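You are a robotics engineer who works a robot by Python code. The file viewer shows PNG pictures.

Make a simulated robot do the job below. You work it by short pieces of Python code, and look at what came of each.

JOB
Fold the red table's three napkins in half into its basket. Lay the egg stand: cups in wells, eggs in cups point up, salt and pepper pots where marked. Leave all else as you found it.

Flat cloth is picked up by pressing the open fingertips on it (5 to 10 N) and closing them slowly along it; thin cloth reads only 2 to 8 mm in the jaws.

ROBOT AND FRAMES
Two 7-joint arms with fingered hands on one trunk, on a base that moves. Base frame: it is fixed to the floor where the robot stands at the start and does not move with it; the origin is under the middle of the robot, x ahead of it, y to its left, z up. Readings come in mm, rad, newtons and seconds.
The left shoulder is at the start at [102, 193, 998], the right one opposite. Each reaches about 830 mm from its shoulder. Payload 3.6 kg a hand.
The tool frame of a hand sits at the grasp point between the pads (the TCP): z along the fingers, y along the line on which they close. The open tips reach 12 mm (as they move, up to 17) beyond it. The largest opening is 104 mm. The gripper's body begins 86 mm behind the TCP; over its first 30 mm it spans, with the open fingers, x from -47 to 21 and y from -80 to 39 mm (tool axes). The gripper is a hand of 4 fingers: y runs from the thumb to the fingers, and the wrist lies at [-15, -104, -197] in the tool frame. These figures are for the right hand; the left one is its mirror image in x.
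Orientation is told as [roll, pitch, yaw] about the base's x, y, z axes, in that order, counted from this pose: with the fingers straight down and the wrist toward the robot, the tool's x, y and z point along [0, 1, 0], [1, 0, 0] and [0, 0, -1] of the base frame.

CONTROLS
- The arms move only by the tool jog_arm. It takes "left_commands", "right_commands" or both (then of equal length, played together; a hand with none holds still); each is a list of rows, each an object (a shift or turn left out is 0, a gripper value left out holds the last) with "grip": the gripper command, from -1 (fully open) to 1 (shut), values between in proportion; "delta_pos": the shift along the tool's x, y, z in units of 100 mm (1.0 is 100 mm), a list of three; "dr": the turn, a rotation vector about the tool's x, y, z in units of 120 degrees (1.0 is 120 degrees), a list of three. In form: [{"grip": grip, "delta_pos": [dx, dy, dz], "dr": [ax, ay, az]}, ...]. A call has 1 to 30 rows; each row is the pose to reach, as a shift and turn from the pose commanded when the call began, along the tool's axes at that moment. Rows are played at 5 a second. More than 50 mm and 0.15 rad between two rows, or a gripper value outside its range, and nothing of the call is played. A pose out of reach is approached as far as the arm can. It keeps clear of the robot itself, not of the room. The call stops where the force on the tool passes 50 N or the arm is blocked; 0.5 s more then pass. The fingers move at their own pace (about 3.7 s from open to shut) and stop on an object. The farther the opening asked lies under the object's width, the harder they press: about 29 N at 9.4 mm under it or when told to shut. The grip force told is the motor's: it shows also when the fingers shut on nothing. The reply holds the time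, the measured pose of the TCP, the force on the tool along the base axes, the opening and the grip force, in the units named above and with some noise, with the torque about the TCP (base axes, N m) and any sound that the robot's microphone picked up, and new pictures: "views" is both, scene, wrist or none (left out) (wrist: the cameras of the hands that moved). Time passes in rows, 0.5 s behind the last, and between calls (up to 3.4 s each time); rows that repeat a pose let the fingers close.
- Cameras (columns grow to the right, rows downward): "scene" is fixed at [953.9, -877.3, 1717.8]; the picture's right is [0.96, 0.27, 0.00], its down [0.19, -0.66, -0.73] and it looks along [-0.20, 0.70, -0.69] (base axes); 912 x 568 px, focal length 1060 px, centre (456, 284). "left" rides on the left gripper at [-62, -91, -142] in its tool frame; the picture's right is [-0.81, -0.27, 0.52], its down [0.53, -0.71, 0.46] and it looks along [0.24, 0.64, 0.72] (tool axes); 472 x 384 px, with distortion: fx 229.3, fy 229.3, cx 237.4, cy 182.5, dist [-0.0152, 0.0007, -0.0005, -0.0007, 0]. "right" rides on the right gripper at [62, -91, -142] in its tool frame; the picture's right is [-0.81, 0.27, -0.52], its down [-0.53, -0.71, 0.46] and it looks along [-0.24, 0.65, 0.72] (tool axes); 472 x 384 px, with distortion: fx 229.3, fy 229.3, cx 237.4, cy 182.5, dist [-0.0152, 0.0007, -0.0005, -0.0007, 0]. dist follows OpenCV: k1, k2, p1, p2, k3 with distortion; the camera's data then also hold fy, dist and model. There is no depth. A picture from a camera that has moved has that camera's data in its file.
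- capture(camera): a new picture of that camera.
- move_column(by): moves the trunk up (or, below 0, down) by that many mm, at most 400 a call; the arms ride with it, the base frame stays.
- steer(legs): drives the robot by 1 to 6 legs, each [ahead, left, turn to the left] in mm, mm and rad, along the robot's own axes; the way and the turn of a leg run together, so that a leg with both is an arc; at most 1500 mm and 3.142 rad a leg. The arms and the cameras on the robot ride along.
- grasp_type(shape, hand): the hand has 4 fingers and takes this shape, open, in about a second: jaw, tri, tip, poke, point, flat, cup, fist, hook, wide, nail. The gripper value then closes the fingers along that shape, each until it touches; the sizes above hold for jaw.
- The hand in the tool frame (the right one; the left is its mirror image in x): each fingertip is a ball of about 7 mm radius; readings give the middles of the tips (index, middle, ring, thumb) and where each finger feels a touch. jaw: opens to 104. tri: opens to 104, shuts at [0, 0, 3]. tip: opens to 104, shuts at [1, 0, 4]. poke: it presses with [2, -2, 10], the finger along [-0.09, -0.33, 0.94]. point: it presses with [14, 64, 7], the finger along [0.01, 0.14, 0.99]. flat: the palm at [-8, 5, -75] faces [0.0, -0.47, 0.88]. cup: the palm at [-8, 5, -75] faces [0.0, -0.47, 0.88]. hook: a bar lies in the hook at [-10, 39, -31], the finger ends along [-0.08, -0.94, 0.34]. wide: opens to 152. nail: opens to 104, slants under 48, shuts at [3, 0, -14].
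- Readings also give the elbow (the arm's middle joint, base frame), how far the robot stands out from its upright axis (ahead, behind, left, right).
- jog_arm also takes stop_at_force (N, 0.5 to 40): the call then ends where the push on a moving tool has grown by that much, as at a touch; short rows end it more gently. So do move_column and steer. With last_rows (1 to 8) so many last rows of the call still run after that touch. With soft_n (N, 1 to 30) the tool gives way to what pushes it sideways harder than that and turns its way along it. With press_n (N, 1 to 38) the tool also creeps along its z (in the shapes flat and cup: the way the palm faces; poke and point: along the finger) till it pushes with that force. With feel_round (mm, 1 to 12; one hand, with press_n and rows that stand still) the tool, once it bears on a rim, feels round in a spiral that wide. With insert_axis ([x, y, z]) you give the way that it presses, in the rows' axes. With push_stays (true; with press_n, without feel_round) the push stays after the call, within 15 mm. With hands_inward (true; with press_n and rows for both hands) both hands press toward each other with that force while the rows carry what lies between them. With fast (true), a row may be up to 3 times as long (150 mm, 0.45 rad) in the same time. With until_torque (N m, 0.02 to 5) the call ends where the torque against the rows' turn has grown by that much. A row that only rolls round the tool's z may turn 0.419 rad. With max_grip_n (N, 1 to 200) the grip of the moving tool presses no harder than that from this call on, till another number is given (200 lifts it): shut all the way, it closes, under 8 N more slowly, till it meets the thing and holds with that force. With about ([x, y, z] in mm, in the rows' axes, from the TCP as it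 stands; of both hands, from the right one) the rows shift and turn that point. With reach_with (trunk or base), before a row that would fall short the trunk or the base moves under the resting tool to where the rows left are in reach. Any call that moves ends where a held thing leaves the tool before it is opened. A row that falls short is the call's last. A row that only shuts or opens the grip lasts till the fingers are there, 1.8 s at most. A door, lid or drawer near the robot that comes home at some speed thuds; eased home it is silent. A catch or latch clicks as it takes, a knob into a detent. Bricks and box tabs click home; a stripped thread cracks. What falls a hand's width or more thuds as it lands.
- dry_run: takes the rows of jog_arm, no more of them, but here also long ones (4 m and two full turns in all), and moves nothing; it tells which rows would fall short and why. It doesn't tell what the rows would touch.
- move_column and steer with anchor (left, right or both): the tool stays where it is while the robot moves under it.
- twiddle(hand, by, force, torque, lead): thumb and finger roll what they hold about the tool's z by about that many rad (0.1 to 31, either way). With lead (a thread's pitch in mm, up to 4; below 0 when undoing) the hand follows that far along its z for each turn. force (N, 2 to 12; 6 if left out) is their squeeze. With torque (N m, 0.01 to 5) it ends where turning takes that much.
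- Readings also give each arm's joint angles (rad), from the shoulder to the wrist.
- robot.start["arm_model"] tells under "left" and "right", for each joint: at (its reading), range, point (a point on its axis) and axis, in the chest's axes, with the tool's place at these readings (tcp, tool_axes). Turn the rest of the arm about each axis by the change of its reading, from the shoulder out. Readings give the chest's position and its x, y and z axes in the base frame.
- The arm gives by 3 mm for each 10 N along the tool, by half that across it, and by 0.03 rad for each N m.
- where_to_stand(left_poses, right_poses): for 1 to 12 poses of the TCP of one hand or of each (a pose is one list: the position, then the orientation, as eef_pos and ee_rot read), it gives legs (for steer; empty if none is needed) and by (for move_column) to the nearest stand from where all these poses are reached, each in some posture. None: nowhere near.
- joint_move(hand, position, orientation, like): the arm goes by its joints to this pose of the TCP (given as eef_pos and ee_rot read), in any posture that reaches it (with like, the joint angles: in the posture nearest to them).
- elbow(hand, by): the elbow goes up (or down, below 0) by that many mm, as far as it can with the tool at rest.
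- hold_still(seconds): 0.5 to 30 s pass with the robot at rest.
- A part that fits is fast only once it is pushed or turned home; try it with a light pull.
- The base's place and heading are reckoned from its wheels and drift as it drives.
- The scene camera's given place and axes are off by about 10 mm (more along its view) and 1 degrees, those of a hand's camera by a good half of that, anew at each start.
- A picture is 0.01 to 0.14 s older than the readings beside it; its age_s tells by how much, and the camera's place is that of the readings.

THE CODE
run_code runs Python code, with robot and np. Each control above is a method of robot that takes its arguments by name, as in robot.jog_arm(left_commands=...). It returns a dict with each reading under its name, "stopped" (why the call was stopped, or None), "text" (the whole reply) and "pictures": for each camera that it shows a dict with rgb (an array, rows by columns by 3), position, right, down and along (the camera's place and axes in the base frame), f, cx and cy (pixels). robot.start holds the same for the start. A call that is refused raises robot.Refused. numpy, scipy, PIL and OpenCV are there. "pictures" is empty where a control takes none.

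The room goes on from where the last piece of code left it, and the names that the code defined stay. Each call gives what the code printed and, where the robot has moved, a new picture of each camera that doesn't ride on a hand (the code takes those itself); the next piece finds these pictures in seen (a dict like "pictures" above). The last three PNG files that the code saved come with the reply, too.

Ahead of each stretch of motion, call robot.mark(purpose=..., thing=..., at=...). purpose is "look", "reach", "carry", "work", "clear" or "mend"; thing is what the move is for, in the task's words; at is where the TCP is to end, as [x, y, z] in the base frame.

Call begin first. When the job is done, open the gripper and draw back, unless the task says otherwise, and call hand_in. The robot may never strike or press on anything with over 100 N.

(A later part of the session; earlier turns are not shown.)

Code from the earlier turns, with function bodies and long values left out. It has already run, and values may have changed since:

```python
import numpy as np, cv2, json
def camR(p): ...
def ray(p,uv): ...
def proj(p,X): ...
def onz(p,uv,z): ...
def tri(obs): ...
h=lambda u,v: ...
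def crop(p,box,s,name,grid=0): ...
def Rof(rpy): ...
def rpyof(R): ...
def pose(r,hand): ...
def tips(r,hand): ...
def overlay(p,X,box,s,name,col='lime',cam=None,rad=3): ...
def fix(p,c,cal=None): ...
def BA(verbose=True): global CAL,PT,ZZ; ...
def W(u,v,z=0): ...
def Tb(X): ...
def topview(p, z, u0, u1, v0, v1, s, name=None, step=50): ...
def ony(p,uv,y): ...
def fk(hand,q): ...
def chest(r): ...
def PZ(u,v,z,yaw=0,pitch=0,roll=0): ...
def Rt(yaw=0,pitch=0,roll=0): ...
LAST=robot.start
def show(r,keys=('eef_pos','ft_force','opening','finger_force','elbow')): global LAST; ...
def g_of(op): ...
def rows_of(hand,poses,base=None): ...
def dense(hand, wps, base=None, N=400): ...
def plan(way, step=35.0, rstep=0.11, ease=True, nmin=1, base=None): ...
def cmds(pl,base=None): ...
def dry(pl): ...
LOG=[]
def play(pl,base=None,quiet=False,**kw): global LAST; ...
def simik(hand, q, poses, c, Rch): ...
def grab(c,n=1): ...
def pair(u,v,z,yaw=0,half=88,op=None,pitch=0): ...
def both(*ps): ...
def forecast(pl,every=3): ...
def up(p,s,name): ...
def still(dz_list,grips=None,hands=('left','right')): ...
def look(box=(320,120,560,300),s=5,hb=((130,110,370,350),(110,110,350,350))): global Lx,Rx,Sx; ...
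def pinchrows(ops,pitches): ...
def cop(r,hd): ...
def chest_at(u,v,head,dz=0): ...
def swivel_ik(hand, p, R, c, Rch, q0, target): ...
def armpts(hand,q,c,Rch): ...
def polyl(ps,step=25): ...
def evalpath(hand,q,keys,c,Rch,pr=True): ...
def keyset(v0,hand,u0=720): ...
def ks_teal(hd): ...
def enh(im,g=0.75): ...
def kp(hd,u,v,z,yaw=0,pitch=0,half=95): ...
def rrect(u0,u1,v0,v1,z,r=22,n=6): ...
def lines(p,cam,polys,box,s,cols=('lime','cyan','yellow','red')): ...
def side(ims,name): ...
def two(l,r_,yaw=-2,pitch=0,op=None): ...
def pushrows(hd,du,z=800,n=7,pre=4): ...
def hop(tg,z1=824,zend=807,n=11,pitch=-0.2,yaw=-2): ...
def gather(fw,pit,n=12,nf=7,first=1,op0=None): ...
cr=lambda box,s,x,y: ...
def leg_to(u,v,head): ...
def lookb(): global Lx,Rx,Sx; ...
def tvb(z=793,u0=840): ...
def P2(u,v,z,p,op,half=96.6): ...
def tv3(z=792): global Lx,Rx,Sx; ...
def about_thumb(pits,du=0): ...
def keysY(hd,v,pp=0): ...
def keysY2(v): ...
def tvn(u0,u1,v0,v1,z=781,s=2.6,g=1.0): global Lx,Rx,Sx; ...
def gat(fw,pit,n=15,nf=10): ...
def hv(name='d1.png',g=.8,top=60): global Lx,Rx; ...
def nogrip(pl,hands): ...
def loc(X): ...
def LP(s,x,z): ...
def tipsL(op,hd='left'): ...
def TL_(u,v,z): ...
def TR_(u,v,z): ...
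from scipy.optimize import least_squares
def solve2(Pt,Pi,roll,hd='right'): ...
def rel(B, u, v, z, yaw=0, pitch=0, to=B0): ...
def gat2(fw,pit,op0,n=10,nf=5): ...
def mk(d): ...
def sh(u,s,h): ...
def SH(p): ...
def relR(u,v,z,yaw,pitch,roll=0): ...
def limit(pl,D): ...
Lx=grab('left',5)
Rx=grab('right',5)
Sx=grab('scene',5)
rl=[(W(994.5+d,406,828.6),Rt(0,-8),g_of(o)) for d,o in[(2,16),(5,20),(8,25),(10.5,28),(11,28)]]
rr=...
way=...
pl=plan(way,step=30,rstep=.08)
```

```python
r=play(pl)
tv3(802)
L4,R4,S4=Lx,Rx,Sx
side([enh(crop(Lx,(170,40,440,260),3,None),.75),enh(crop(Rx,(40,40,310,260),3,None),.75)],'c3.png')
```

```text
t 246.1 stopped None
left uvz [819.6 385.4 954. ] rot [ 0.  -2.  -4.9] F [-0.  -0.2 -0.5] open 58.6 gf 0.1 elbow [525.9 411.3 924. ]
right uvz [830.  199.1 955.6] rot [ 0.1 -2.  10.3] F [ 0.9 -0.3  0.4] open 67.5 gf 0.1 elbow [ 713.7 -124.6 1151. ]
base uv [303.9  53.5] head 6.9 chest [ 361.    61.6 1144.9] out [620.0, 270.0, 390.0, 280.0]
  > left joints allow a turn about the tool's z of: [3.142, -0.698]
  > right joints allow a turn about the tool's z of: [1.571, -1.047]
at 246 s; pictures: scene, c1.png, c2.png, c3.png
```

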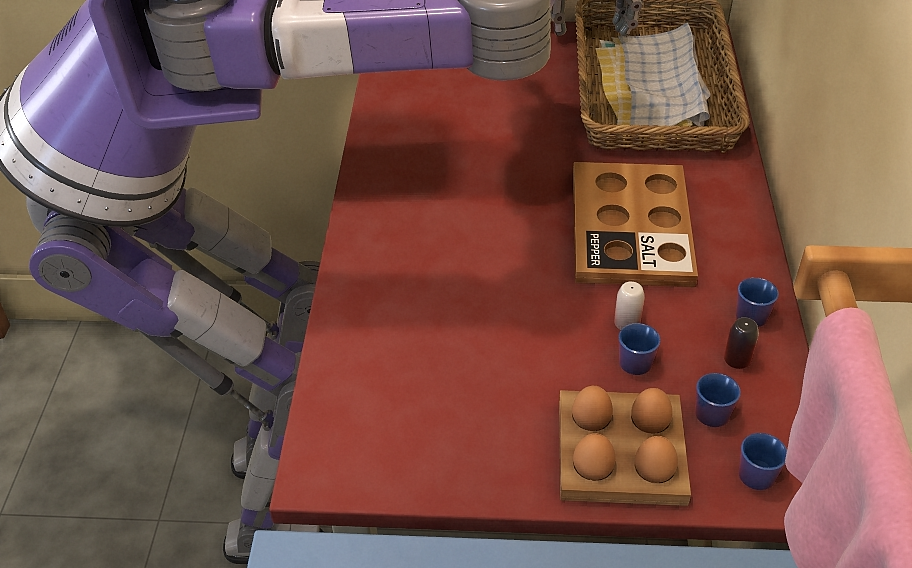

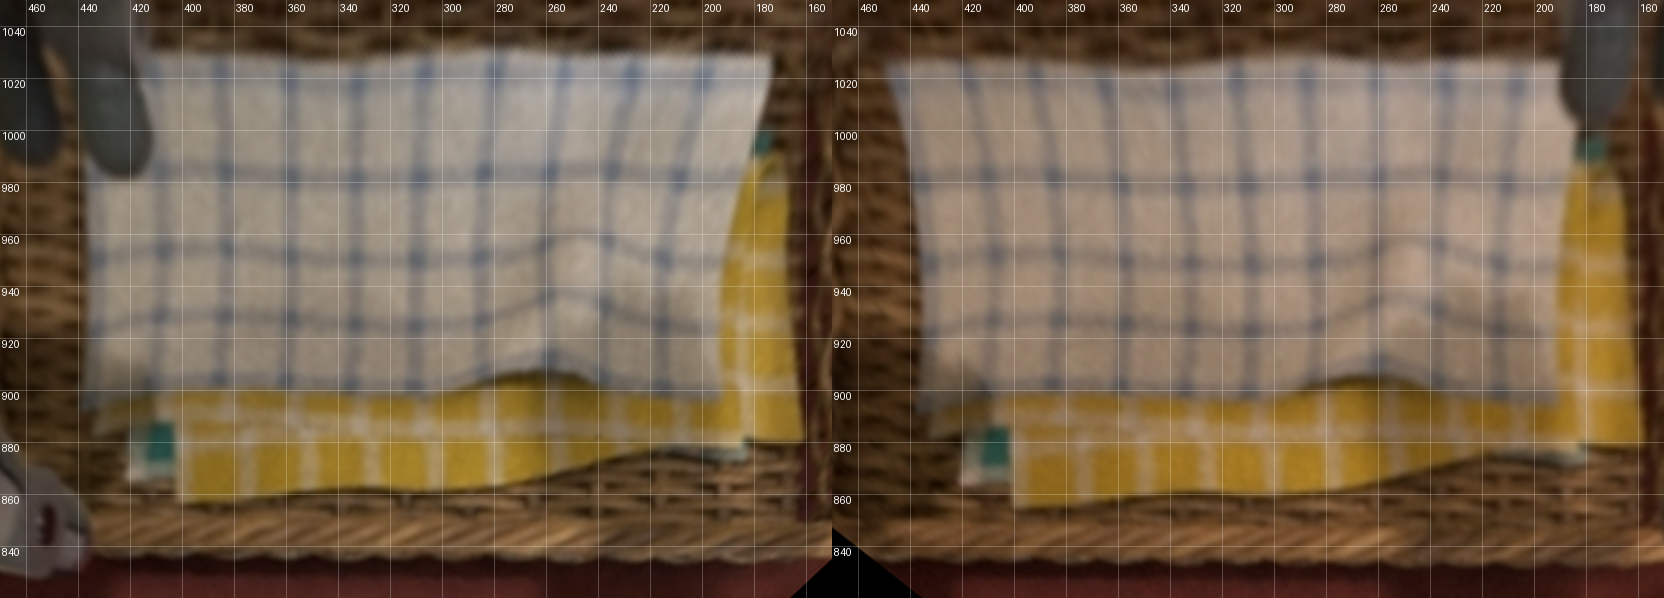

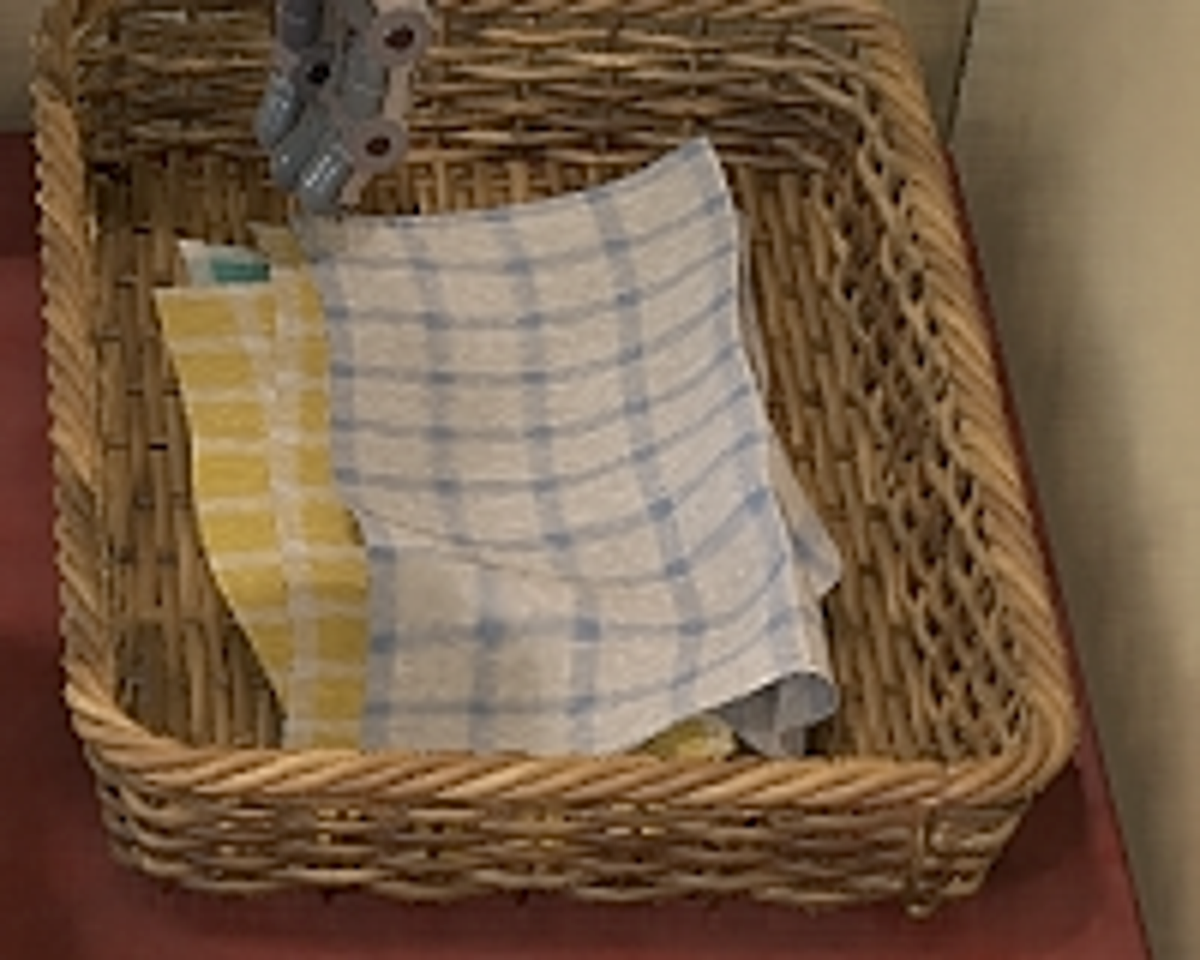

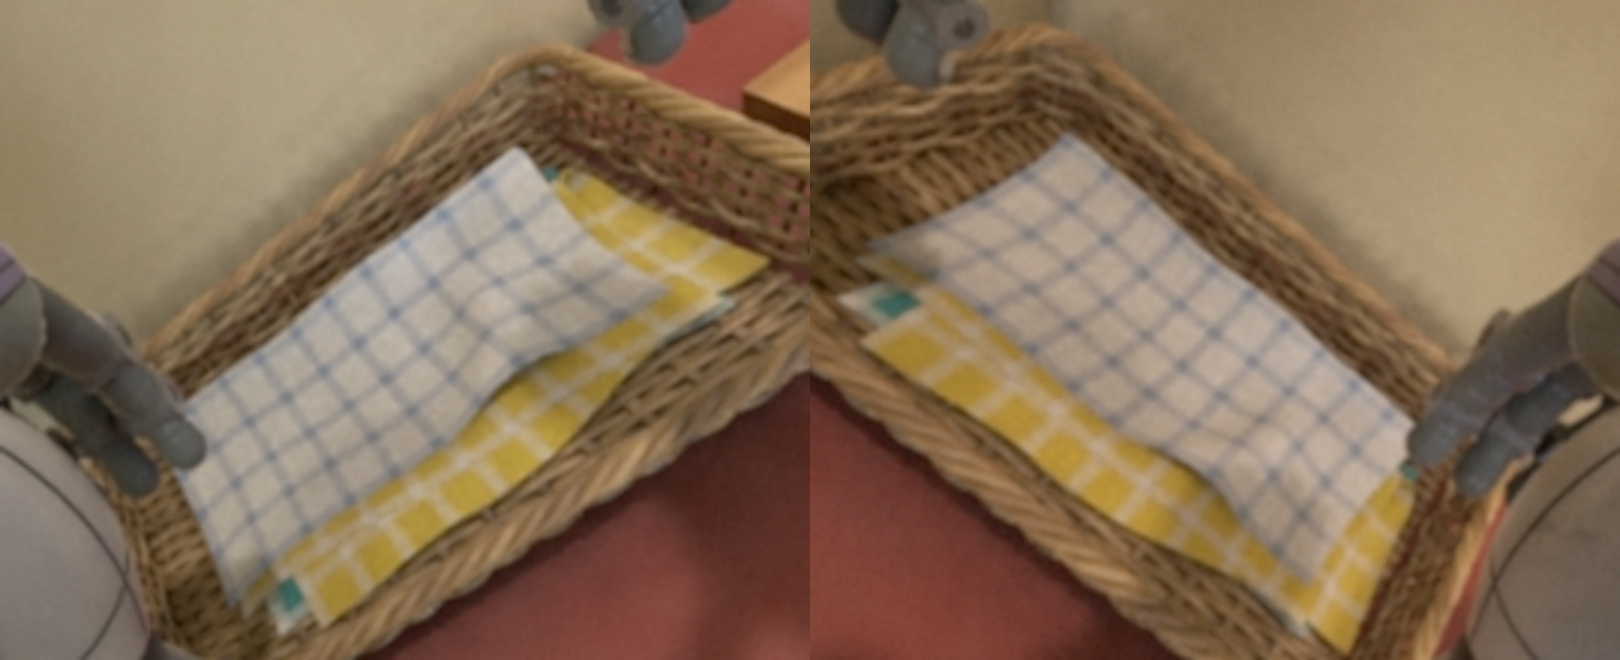

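```python
Sx=grab('scene',12);Lx=grab('left',12);Rx=grab('right',12)
enh(crop(Sx,(610,70,730,140),14,None),.7).save('c1.png')
side([enh(crop(Lx,(300,75,440,215),6,None),.7),enh(crop(Rx,(130,130,270,270),6,None),.7)],'c2.png')
side([enh(crop(Lx,(200,150,320,270),7,None),.6),enh(crop(Rx,(40,70,160,190),7,None),.6)],'c3.png')
```

```text
at 246 s; pictures: c1.png, c2.png, c3.png
```

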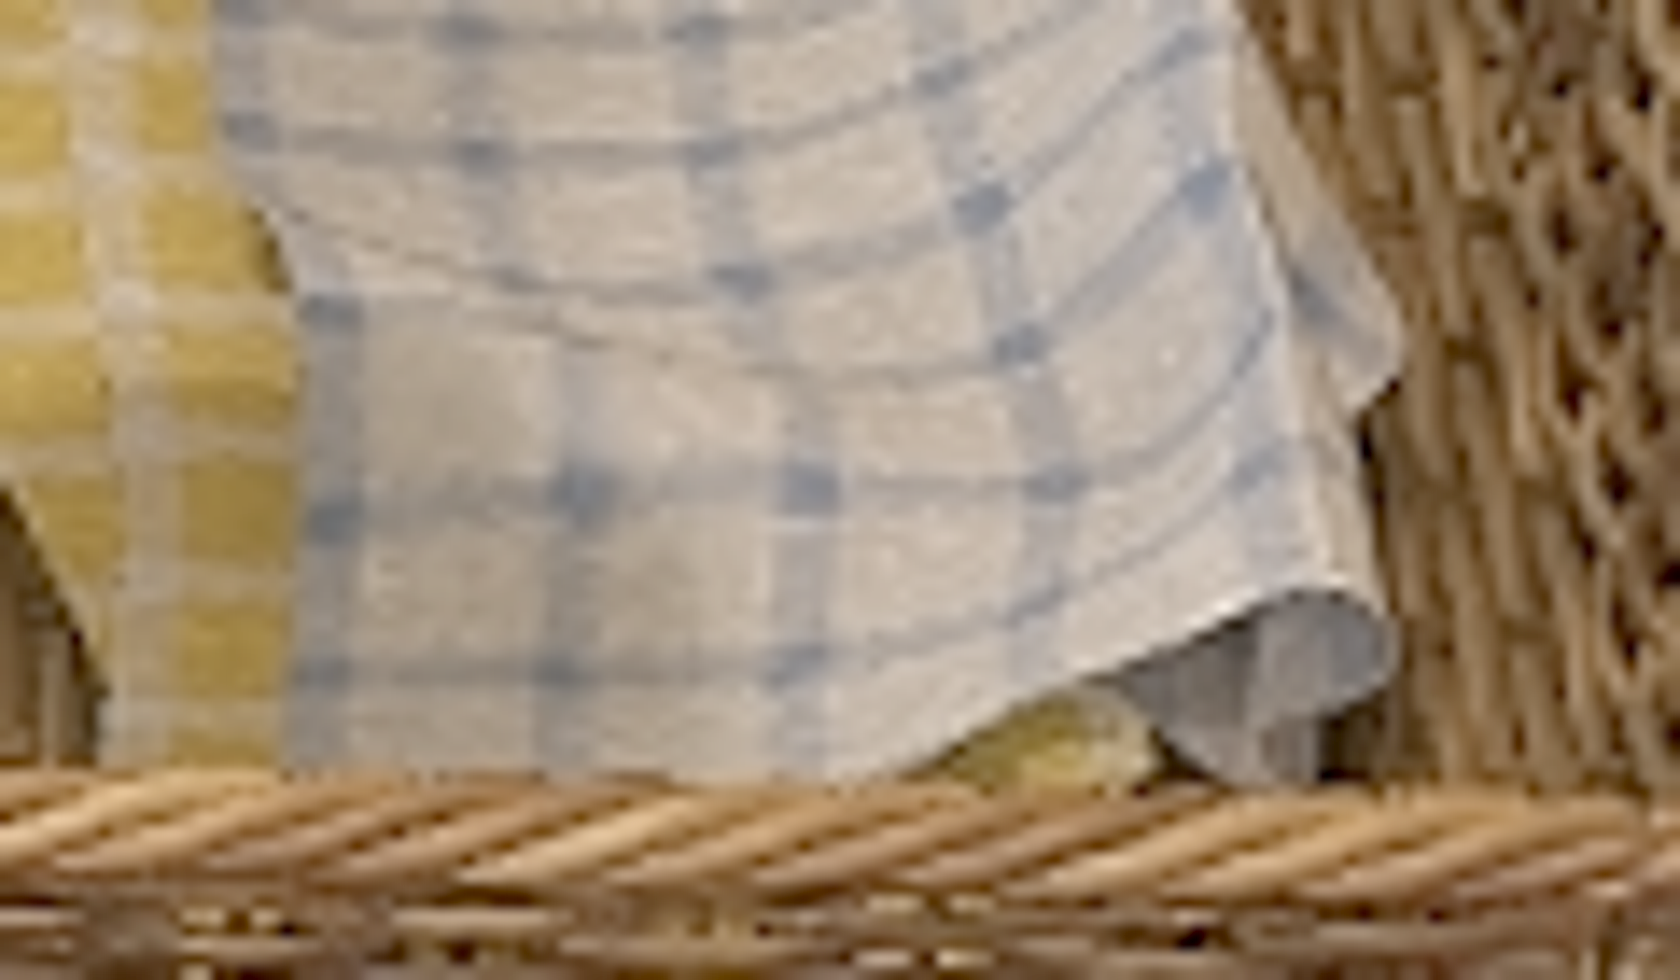

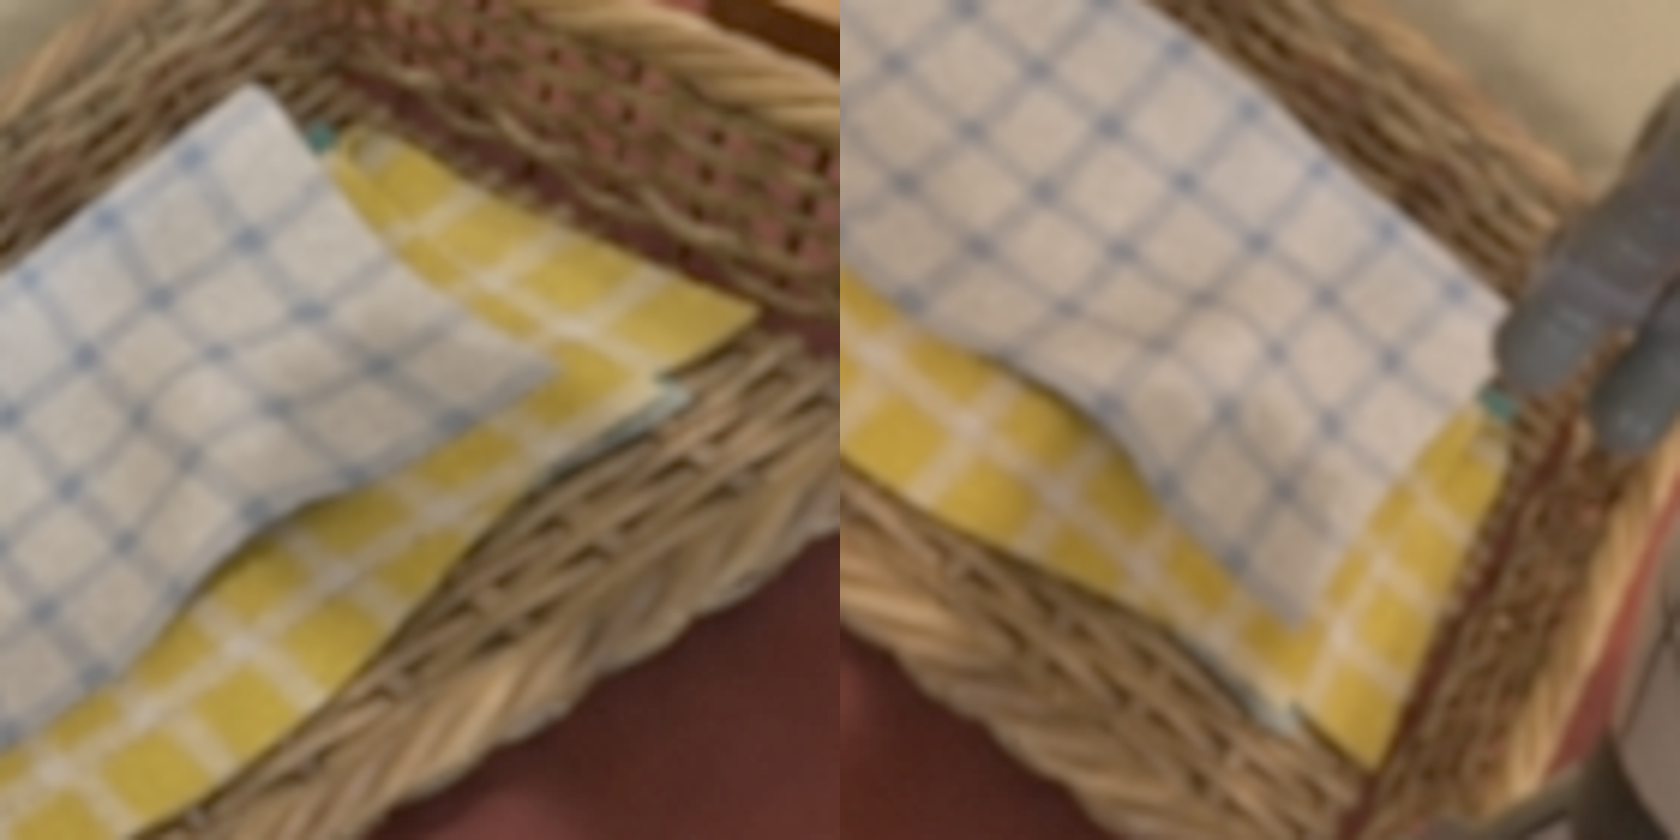

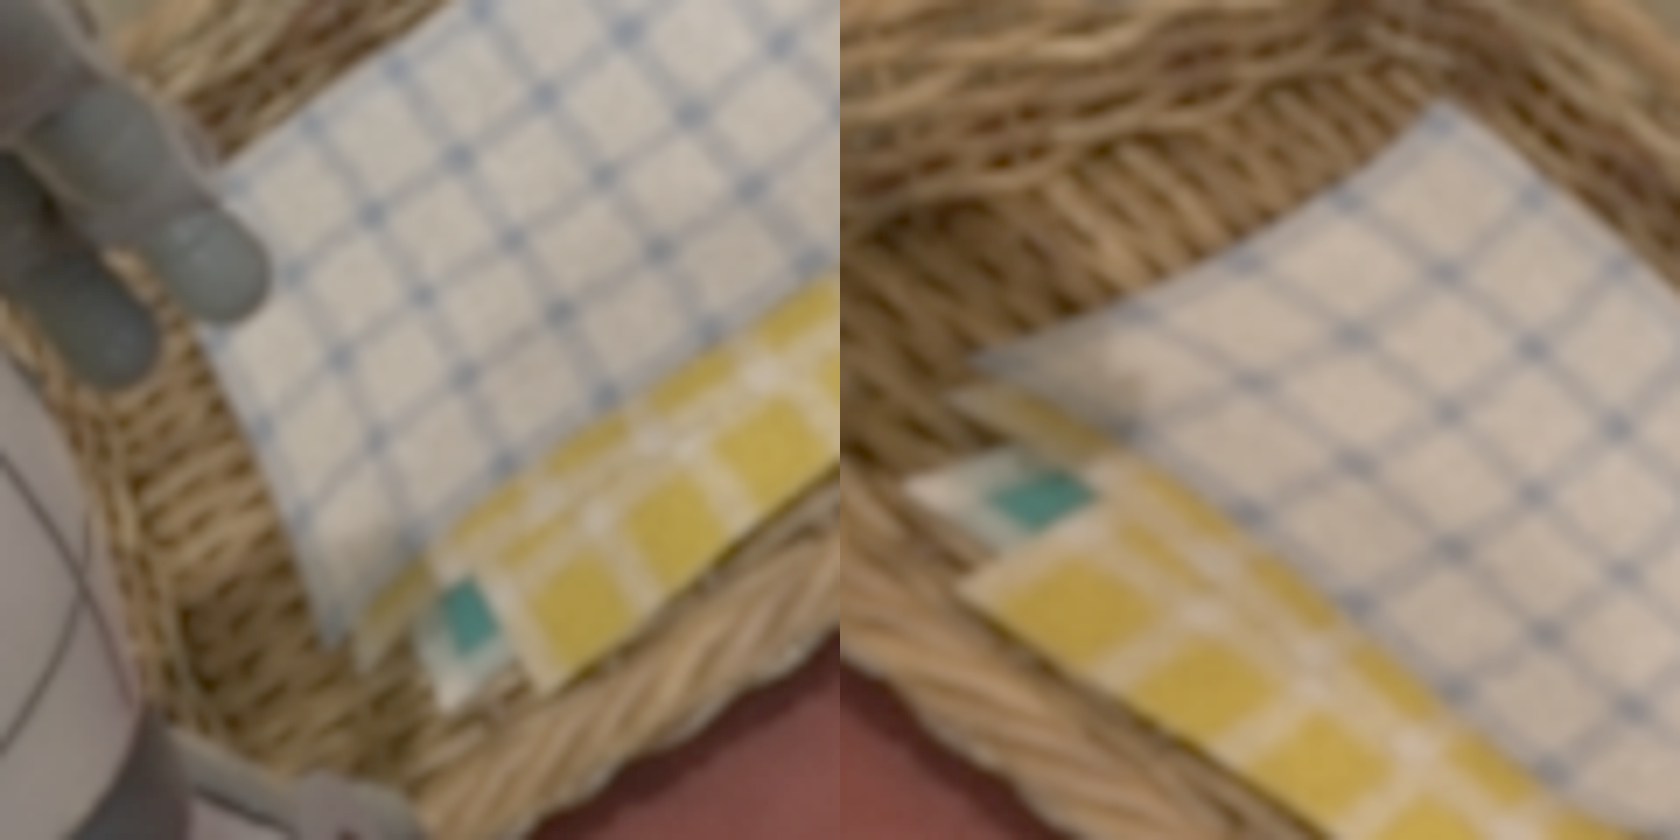

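```python
Lf,Rf,Sf=fix(Lx,'left'),fix(Rx,'right'),fix(Sx,'scene')
def T2(bl_,sl,pl_,br_,sr,pr_): 
    X,e=tri([(Lf,cr(bl_,sl,*pl_)),(Rf,cr(br_,sr,*pr_))]); return Tb(X).round(1),round(e[0],1)
a=(200,150);b=(40,70)
for n,p,q in[('yel top L',(362,678),(105,398)),('yel bot L',(543,692),(118,587)),('teal L',(440,712),(65,487)),('white L',(328,648),(130,360))]: print(n,T2(a,7,p,b,7,q))
a=(300,75);b=(130,130)
for n,p,q in[('yel A',(760,310),(535,772)),('yel B',(655,385),(457,705)),('teal R',(690,397),(440,735)),('white R',(562,368),(455,635)),('white k4 j0',(192,157),(615,292)),('white k4 j2',(28,275),(482,170))]: print(n,T2(a,6,p,b,6,q))
topview(Lf,793,840,920,150,450,5.5,'c1.png',20); topview(Rf,793,840,920,150,450,5.5,'c2.png',20)
```

```text
yel top L (array([885.5, 437. , 794.7]), np.float64(0.1))
yel bot L (array([857.6, 402.1, 798.8]), np.float64(0.9))
teal L (array([866.4, 423.2, 798.1]), np.float64(1.0))
white L (array([893.9, 440.1, 797.6]), np.float64(0.6))
yel A (array([886.4, 153.1, 788.6]), np.float64(1.2))
yel B (array([886.5, 178.7, 789.4]), np.float64(0.4))
teal R (array([876. , 179.5, 794.3]), np.float64(1.1))
white R (array([898.4, 189.7, 795.8]), np.float64(1.3))
white k4 j0 (array([995.1, 209.4, 824.3]), np.float64(0.7))
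white k4 j2 (array([996.6, 258.8, 825.6]), np.float64(0.7))
at 246 s; pictures: c1.png, c2.png
```

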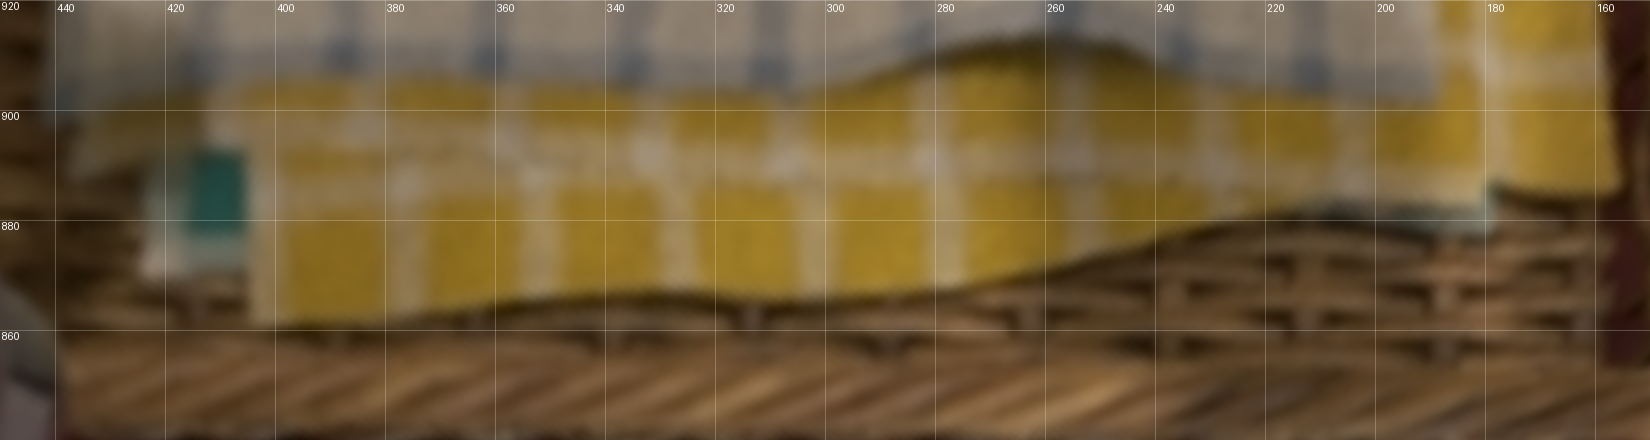

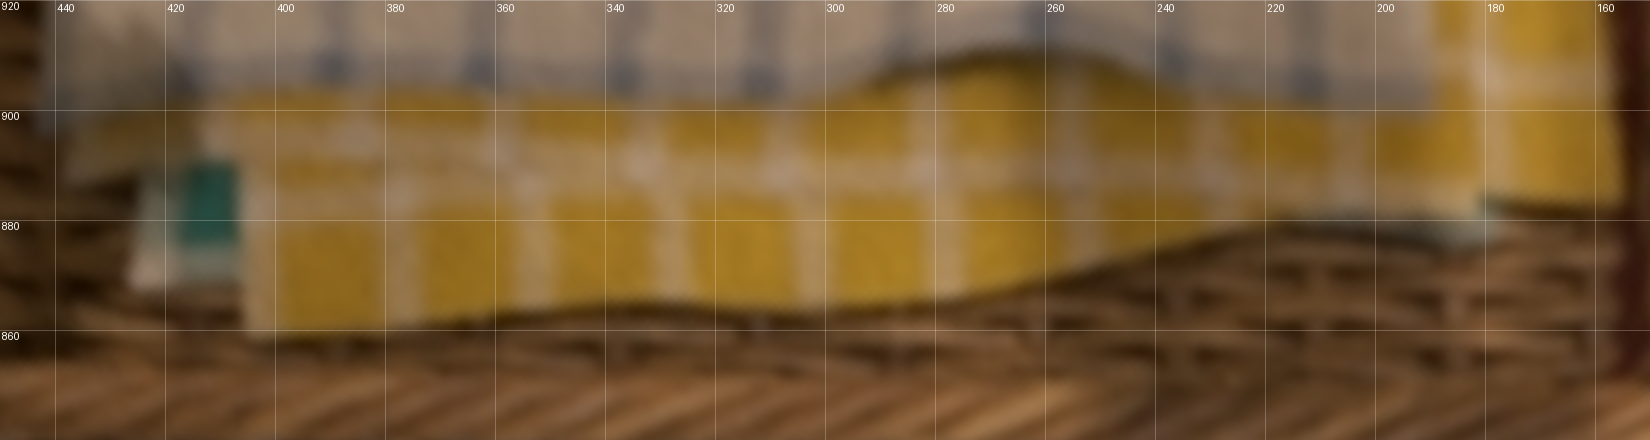

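```python
q0=LAST['right_joint angles']
for B in[(303,-95,6.9),(303,-95,2),(303,-70,0)]:
    cb,Rb=chest_at(*B,0); print(B,'shoulder',armpts('right',q0,cb,Rb)[0].round())
    for n,p in[('cupA',(1020,-165,815)),('cupD',(990,-405,815)),('well FL',(922,59,825)),('well NL',(855,59,825)),('egg',(818,-402,820))]:
        s=armpts('right',q0,cb,Rb)[0]; o=[]
        for yaw in(-45,0,45):
            w=np.array(p)+Tb(Rt(yaw,0)@np.array([-15,-104,-197])); o.append(round(np.linalg.norm(w-s)))
        print('  ',n,o)
```

```text
(303, -95, 6.9) shoulder [ 405. -277. 1132.]
   cupA [571, 533, 565]
   cupD [519, 516, 576]
   well FL [598, 534, 530]
   well NL [552, 484, 474]
   egg [354, 358, 424]
(303, -95, 2) shoulder [ 389. -285. 1132.]
   cupA [589, 550, 581]
   cupD [533, 529, 588]
   well FL [615, 551, 548]
   well NL [568, 501, 492]
   egg [367, 369, 433]
(303, -70, 0) shoulder [ 383. -263. 1132.]
   cupA [588, 553, 587]
   cupD [543, 541, 602]
   well FL [606, 544, 543]
   well NL [557, 492, 486]
   egg [377, 383, 449]
at 246 s; pictures: none, as the robot has not moved
```

```python
robot.mark(purpose='reach',thing='cups',at=W(830,51,956).tolist())
r=robot.steer(legs=[leg_to(303,-95,6.9)]); LOG.append(r); show(r)
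L5=grab('left',10);R5=grab('right',10);S5=grab('scene',10)
enh(crop(L5,(0,0,472,384),3,None),.9).save('c1.png');enh(crop(R5,(0,0,472,384),3,None),.9).save('c2.png')
crop(S5,(540,140,820,520),4,'c3.png')
```

```text
t 248.1 stopped None
left uvz [819.8 235.7 954.3] rot [-0.1 -2.  -5.2] F [-0.3  0.2 -0.4] open 58.6 gf 0.0 elbow [527.  261.9 924. ]
right uvz [829.5  49.8 955.7] rot [ 0.2 -2.   9.7] F [ 0.7 -0.2  0.6] open 67.5 gf 0.1 elbow [ 711.8 -273.3 1150. ]
base uv [295.4 -94. ] head 6.9 chest [ 359.4  -86.1 1144.9] out [620.0, 270.0, 390.0, 280.0]
at 248 s; pictures: scene, c1.png, c2.png, c3.png
```

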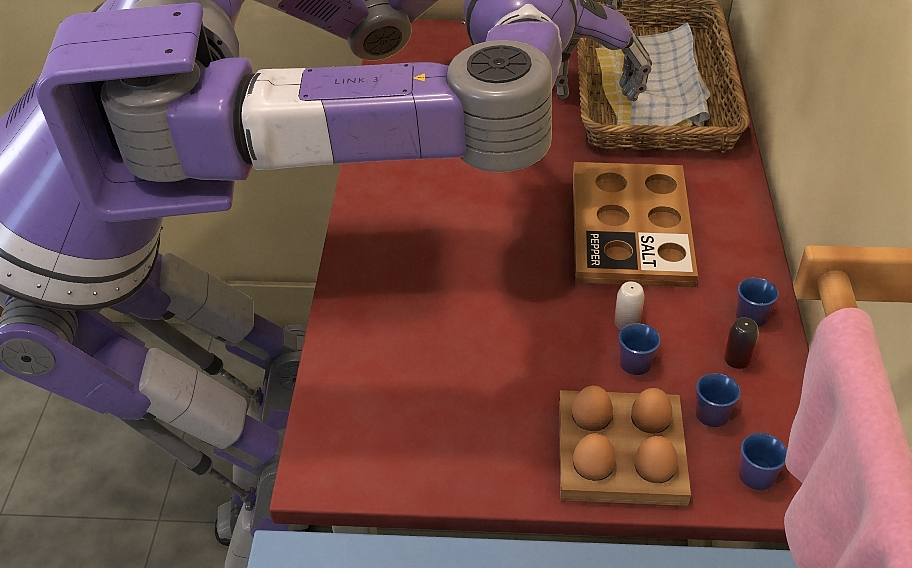

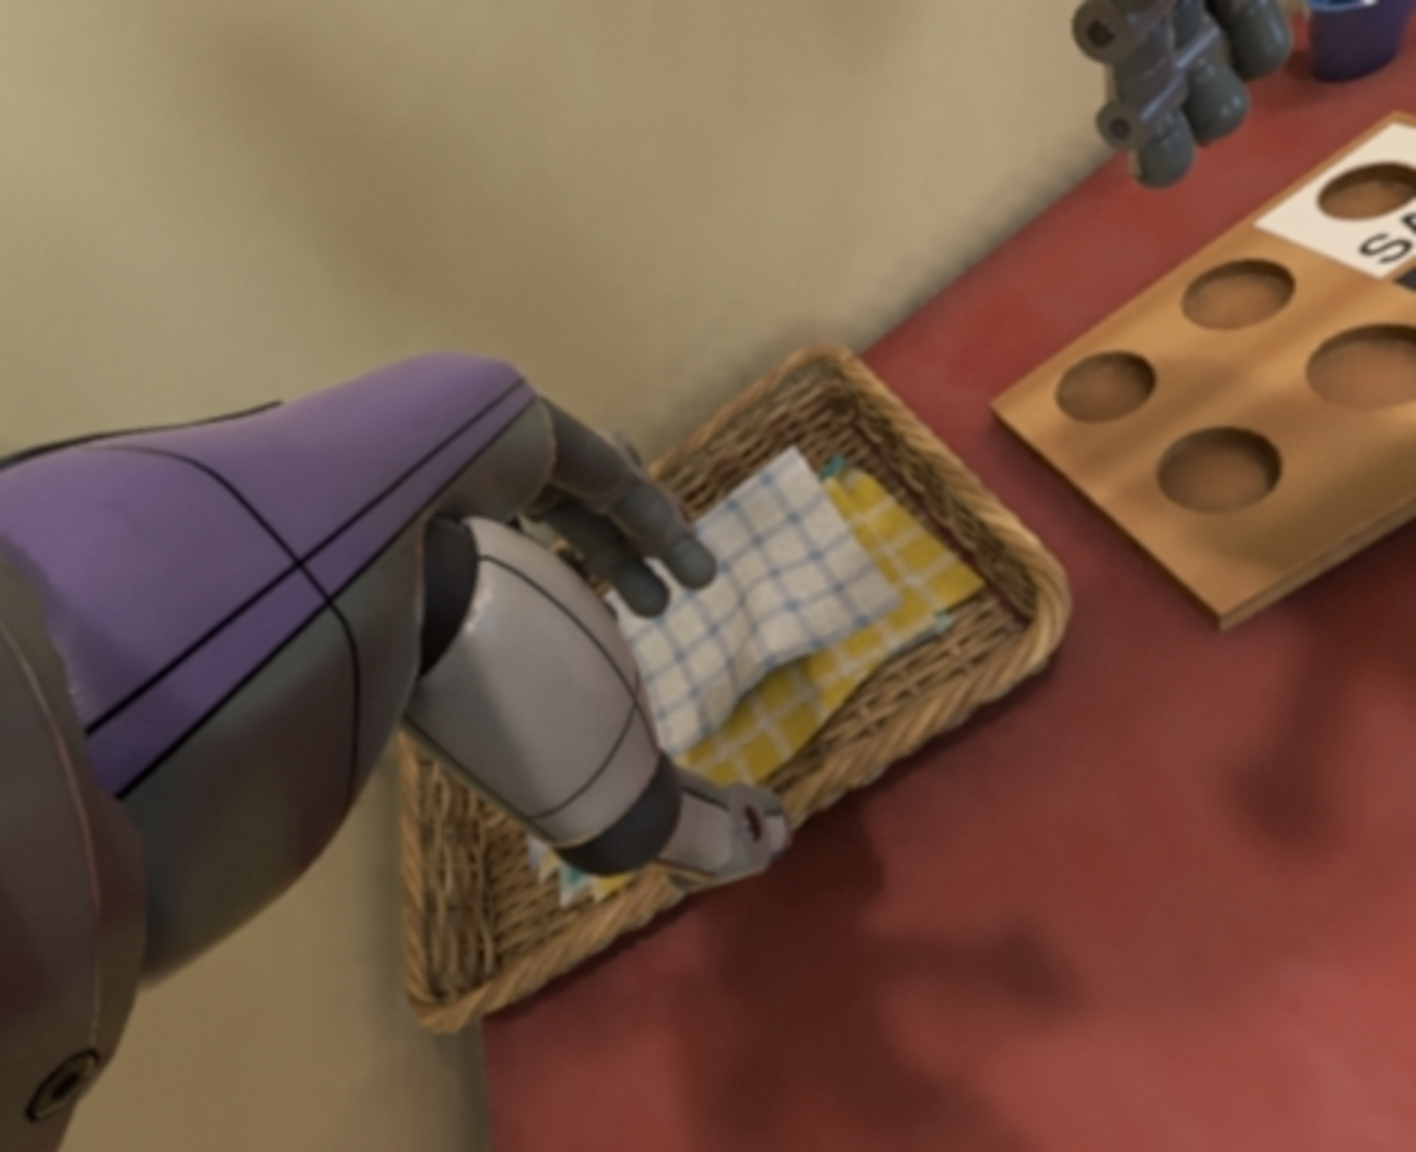

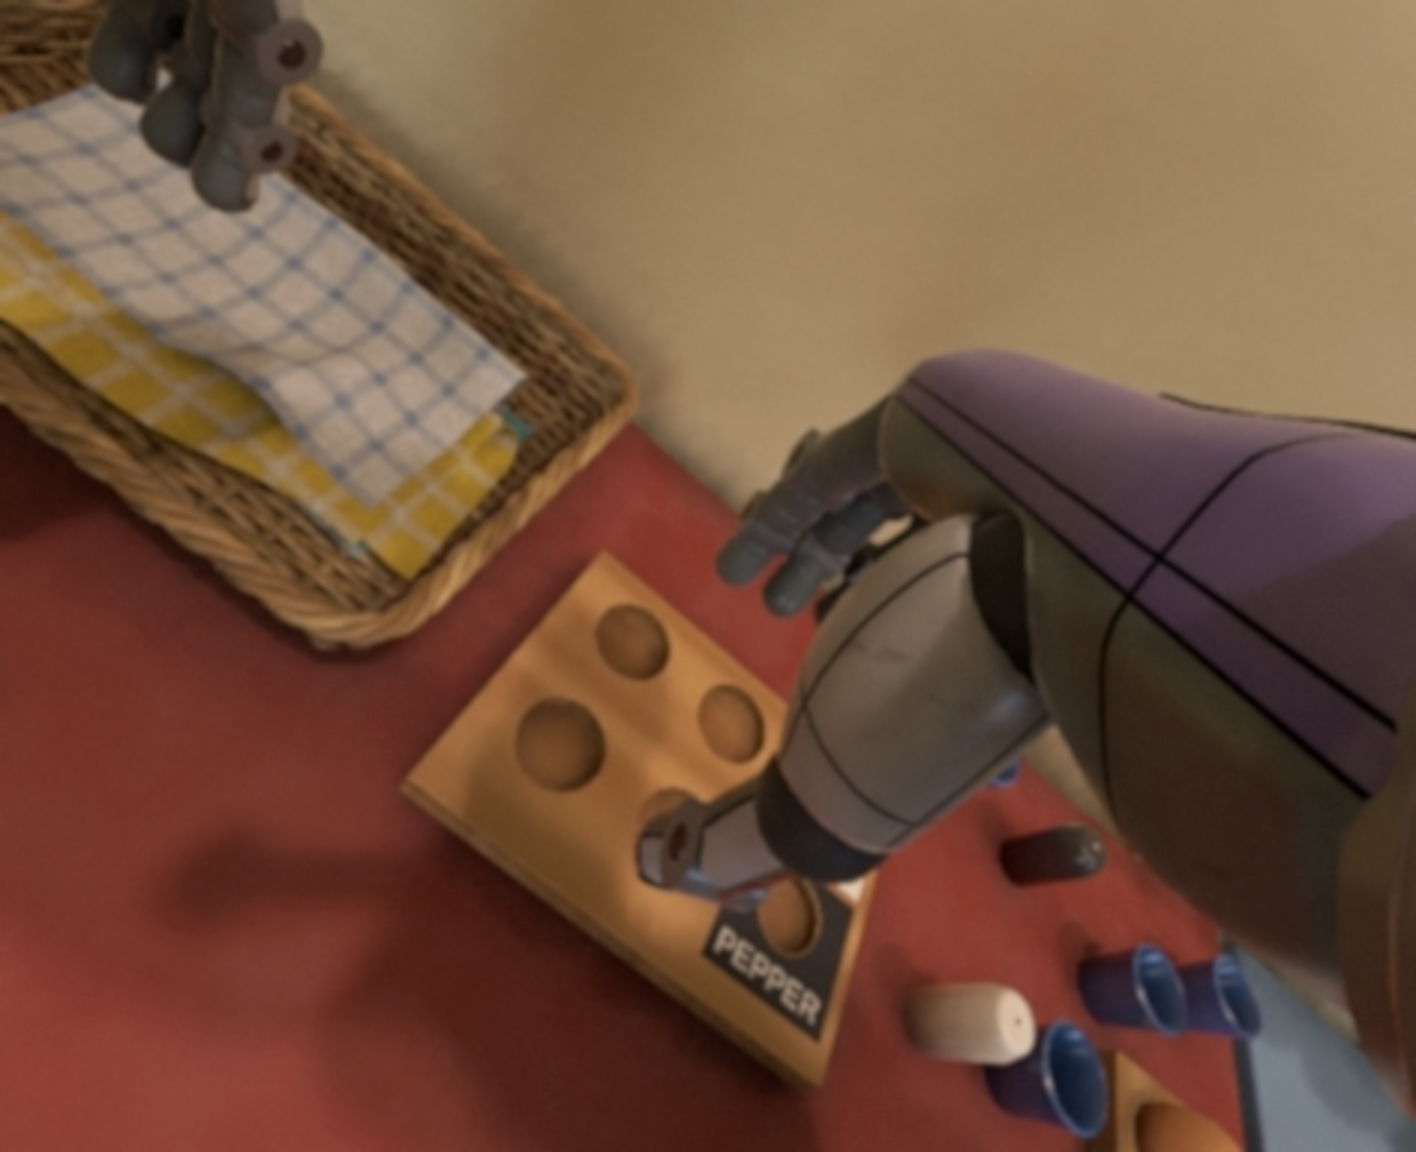

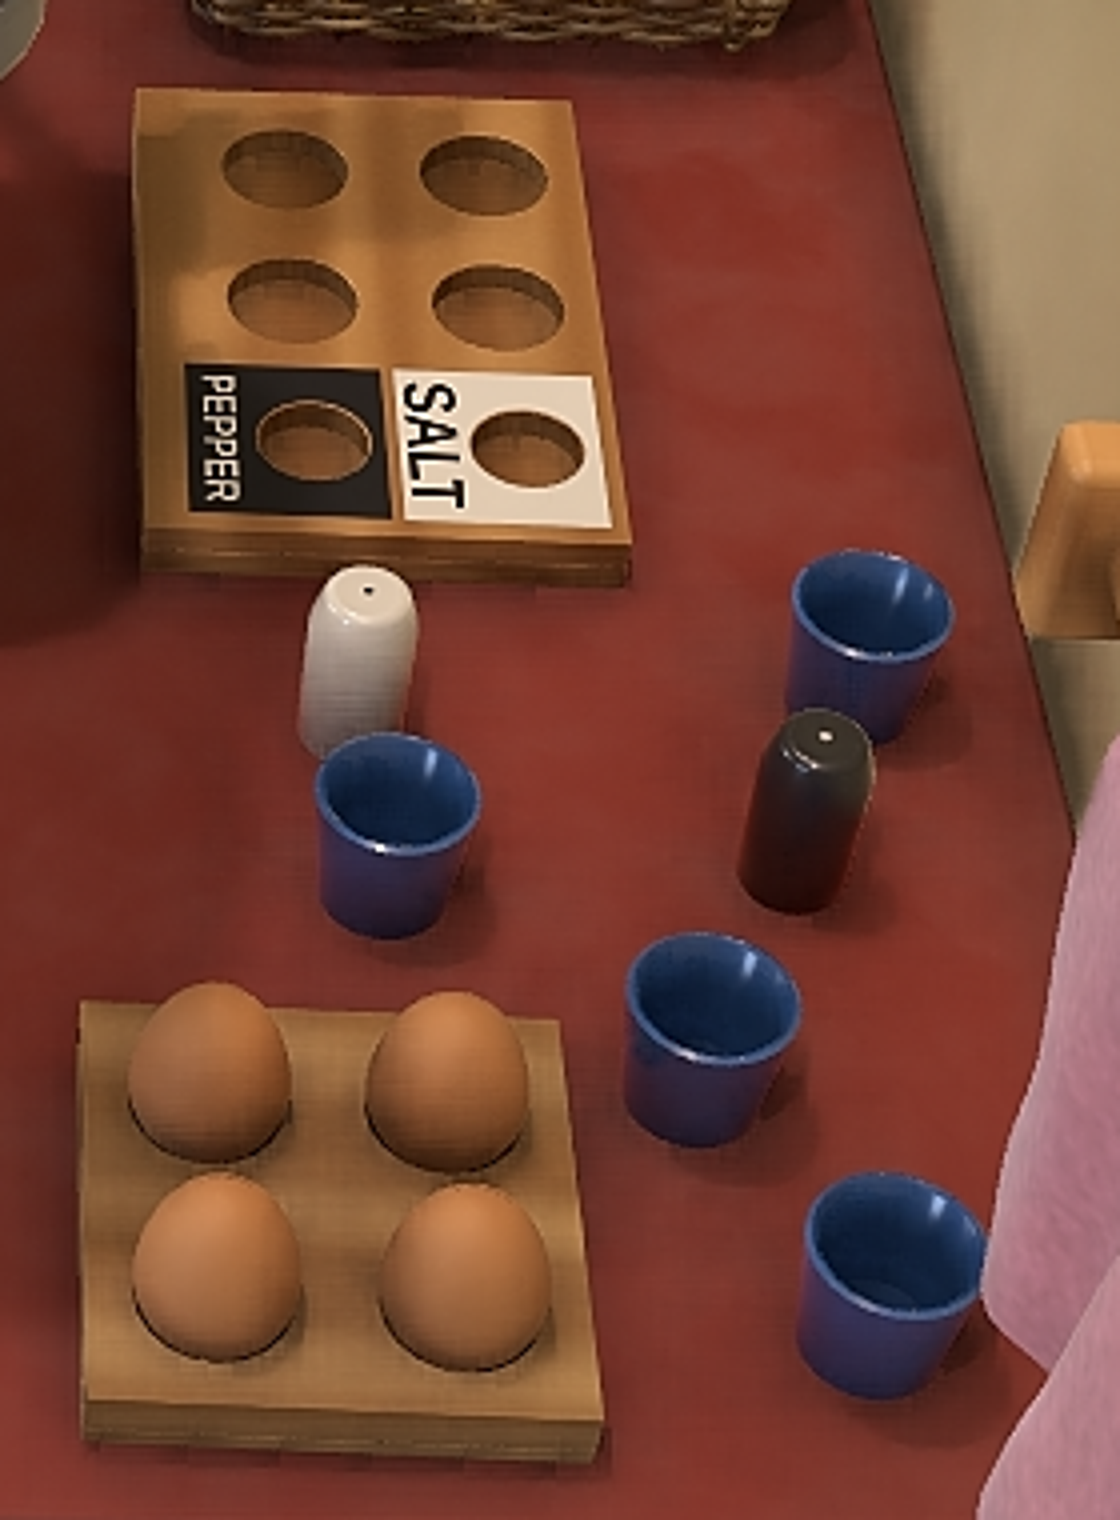

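```python
from scipy.ndimage import map_coordinates, gaussian_filter
def circ(c,r,n=48,a0=0,a1=360):
    t=np.radians(np.linspace(a0,a1,n,endpoint=(a1-a0<360))); return np.array([W(c[0]+r*np.cos(a),c[1]+r*np.sin(a),c[2]) for a in t])
def edges(p,X,rng=3.,sig=.7,minmag=4,mode='col'):
    # strongest edge along the normal of the projected curve
    m=proj(p,X); tg=np.gradient(m,axis=0); tg/=np.linalg.norm(tg,axis=1)[:,None]+1e-9; nr=np.c_[tg[:,1],-tg[:,0]]
    img=gaussian_filter(p['rgb'].astype(float),(sig,sig,0)); s=np.arange(-rng,rng+.01,.125)
    P=m[:,None]+nr[:,None]*s[None,:,None]
    I=np.stack([map_coordinates(img[...,k],[P[...,1],P[...,0]],order=3,mode='nearest') for k in range(3)],-1)
    G=np.linalg.norm(np.gradient(I,axis=1),axis=2)*8
    i=G.argmax(1); mag=G.max(1); H,Wd=img.shape[:2]
    ok=(i>0)&(i<len(s)-1)&(mag>minmag)&(m[:,0]>2)&(m[:,0]<Wd-3)&(m[:,1]>2)&(m[:,1]<H-3)
    return m+nr*s[i][:,None],nr,ok
def fitc(views,x0,free=(0,1,2,3),its=(4,3,2),pr=None):
    x=np.array(x0,float); free=list(free)
    for rng in its:
        E=[edges(p,circ(x[:3],x[3]),rng) for p in views]
        def f(y):
            z=x.copy(); z[free]=y
            return np.concatenate([(((proj(p,circ(z[:3],z[3]))-e)*n).sum(1))[ok] for p,(e,n,ok) in zip(views,E)])
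        s=least_squares(f,x[free],loss='cauchy',f_scale=.4); x[free]=s.x
    if pr: print(pr,x.round(1),'med res',round(float(np.median(np.abs(s.fun))),2),'n',len(s.fun))
    return x
Lf,Rf,Sf=fix(L5,'left'),fix(R5,'right'),fix(S5,'scene')
for n,a,b in[('FL',(1106,386),(632,642)),('NL',(1219,469),(560,744)),('FR',(1238,294),(731,724))]:
    X,e=tri([(Lf,cr((0,0),3,*a)),(Rf,cr((0,0),3,*b))]); print(n,Tb(X).round(1),np.round(e,1))
    fitc([Lf,Rf],[*Tb(X),19.5],pr=' both')
for n,a in[('NL',(285,169)),('FL',(484,175)),('NR',(292,300)),('FR',(498,307)),('P',(314,440)),('S',(528,449))]:
    X=Tb(onz(Sf,cr((540,140),4,*a),801)); fitc([Sf],[*X,19 if len(n)>1 else 17],free=(0,1,3),pr='scene '+n)
```

```text
FL [926.5  52.9 803.9] [0.6 0.6]
 both [929.7  52.2 800.9  20.9] med res 0.25 n 96
NL [861.4  54.3 802.5] [0.6 0.6]
 both [863.8  53.6 799.9  21.1] med res 0.25 n 96
FR [926.2 -15.1 801.3] [0.5 0.5]
 both [928.4 -15.7 799.9  21. ] med res 0.24 n 96
scene NL [860.1  57.2 801.   21.2] med res 0.12 n 48
scene FL [926.9  56.4 801.   21.3] med res 0.02 n 48
scene NR [858.9 -10.7 801.   21.3] med res 0.12 n 48
scene FR [925.8 -11.4 801.   21.3] med res 0.02 n 48
scene P [862.  -77.6 801.   18.6] med res 0.12 n 48
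scene S [928.8 -79.  801.   17.7] med res 0.01 n 48
at 248 s; pictures: none, as the robot has not moved
```

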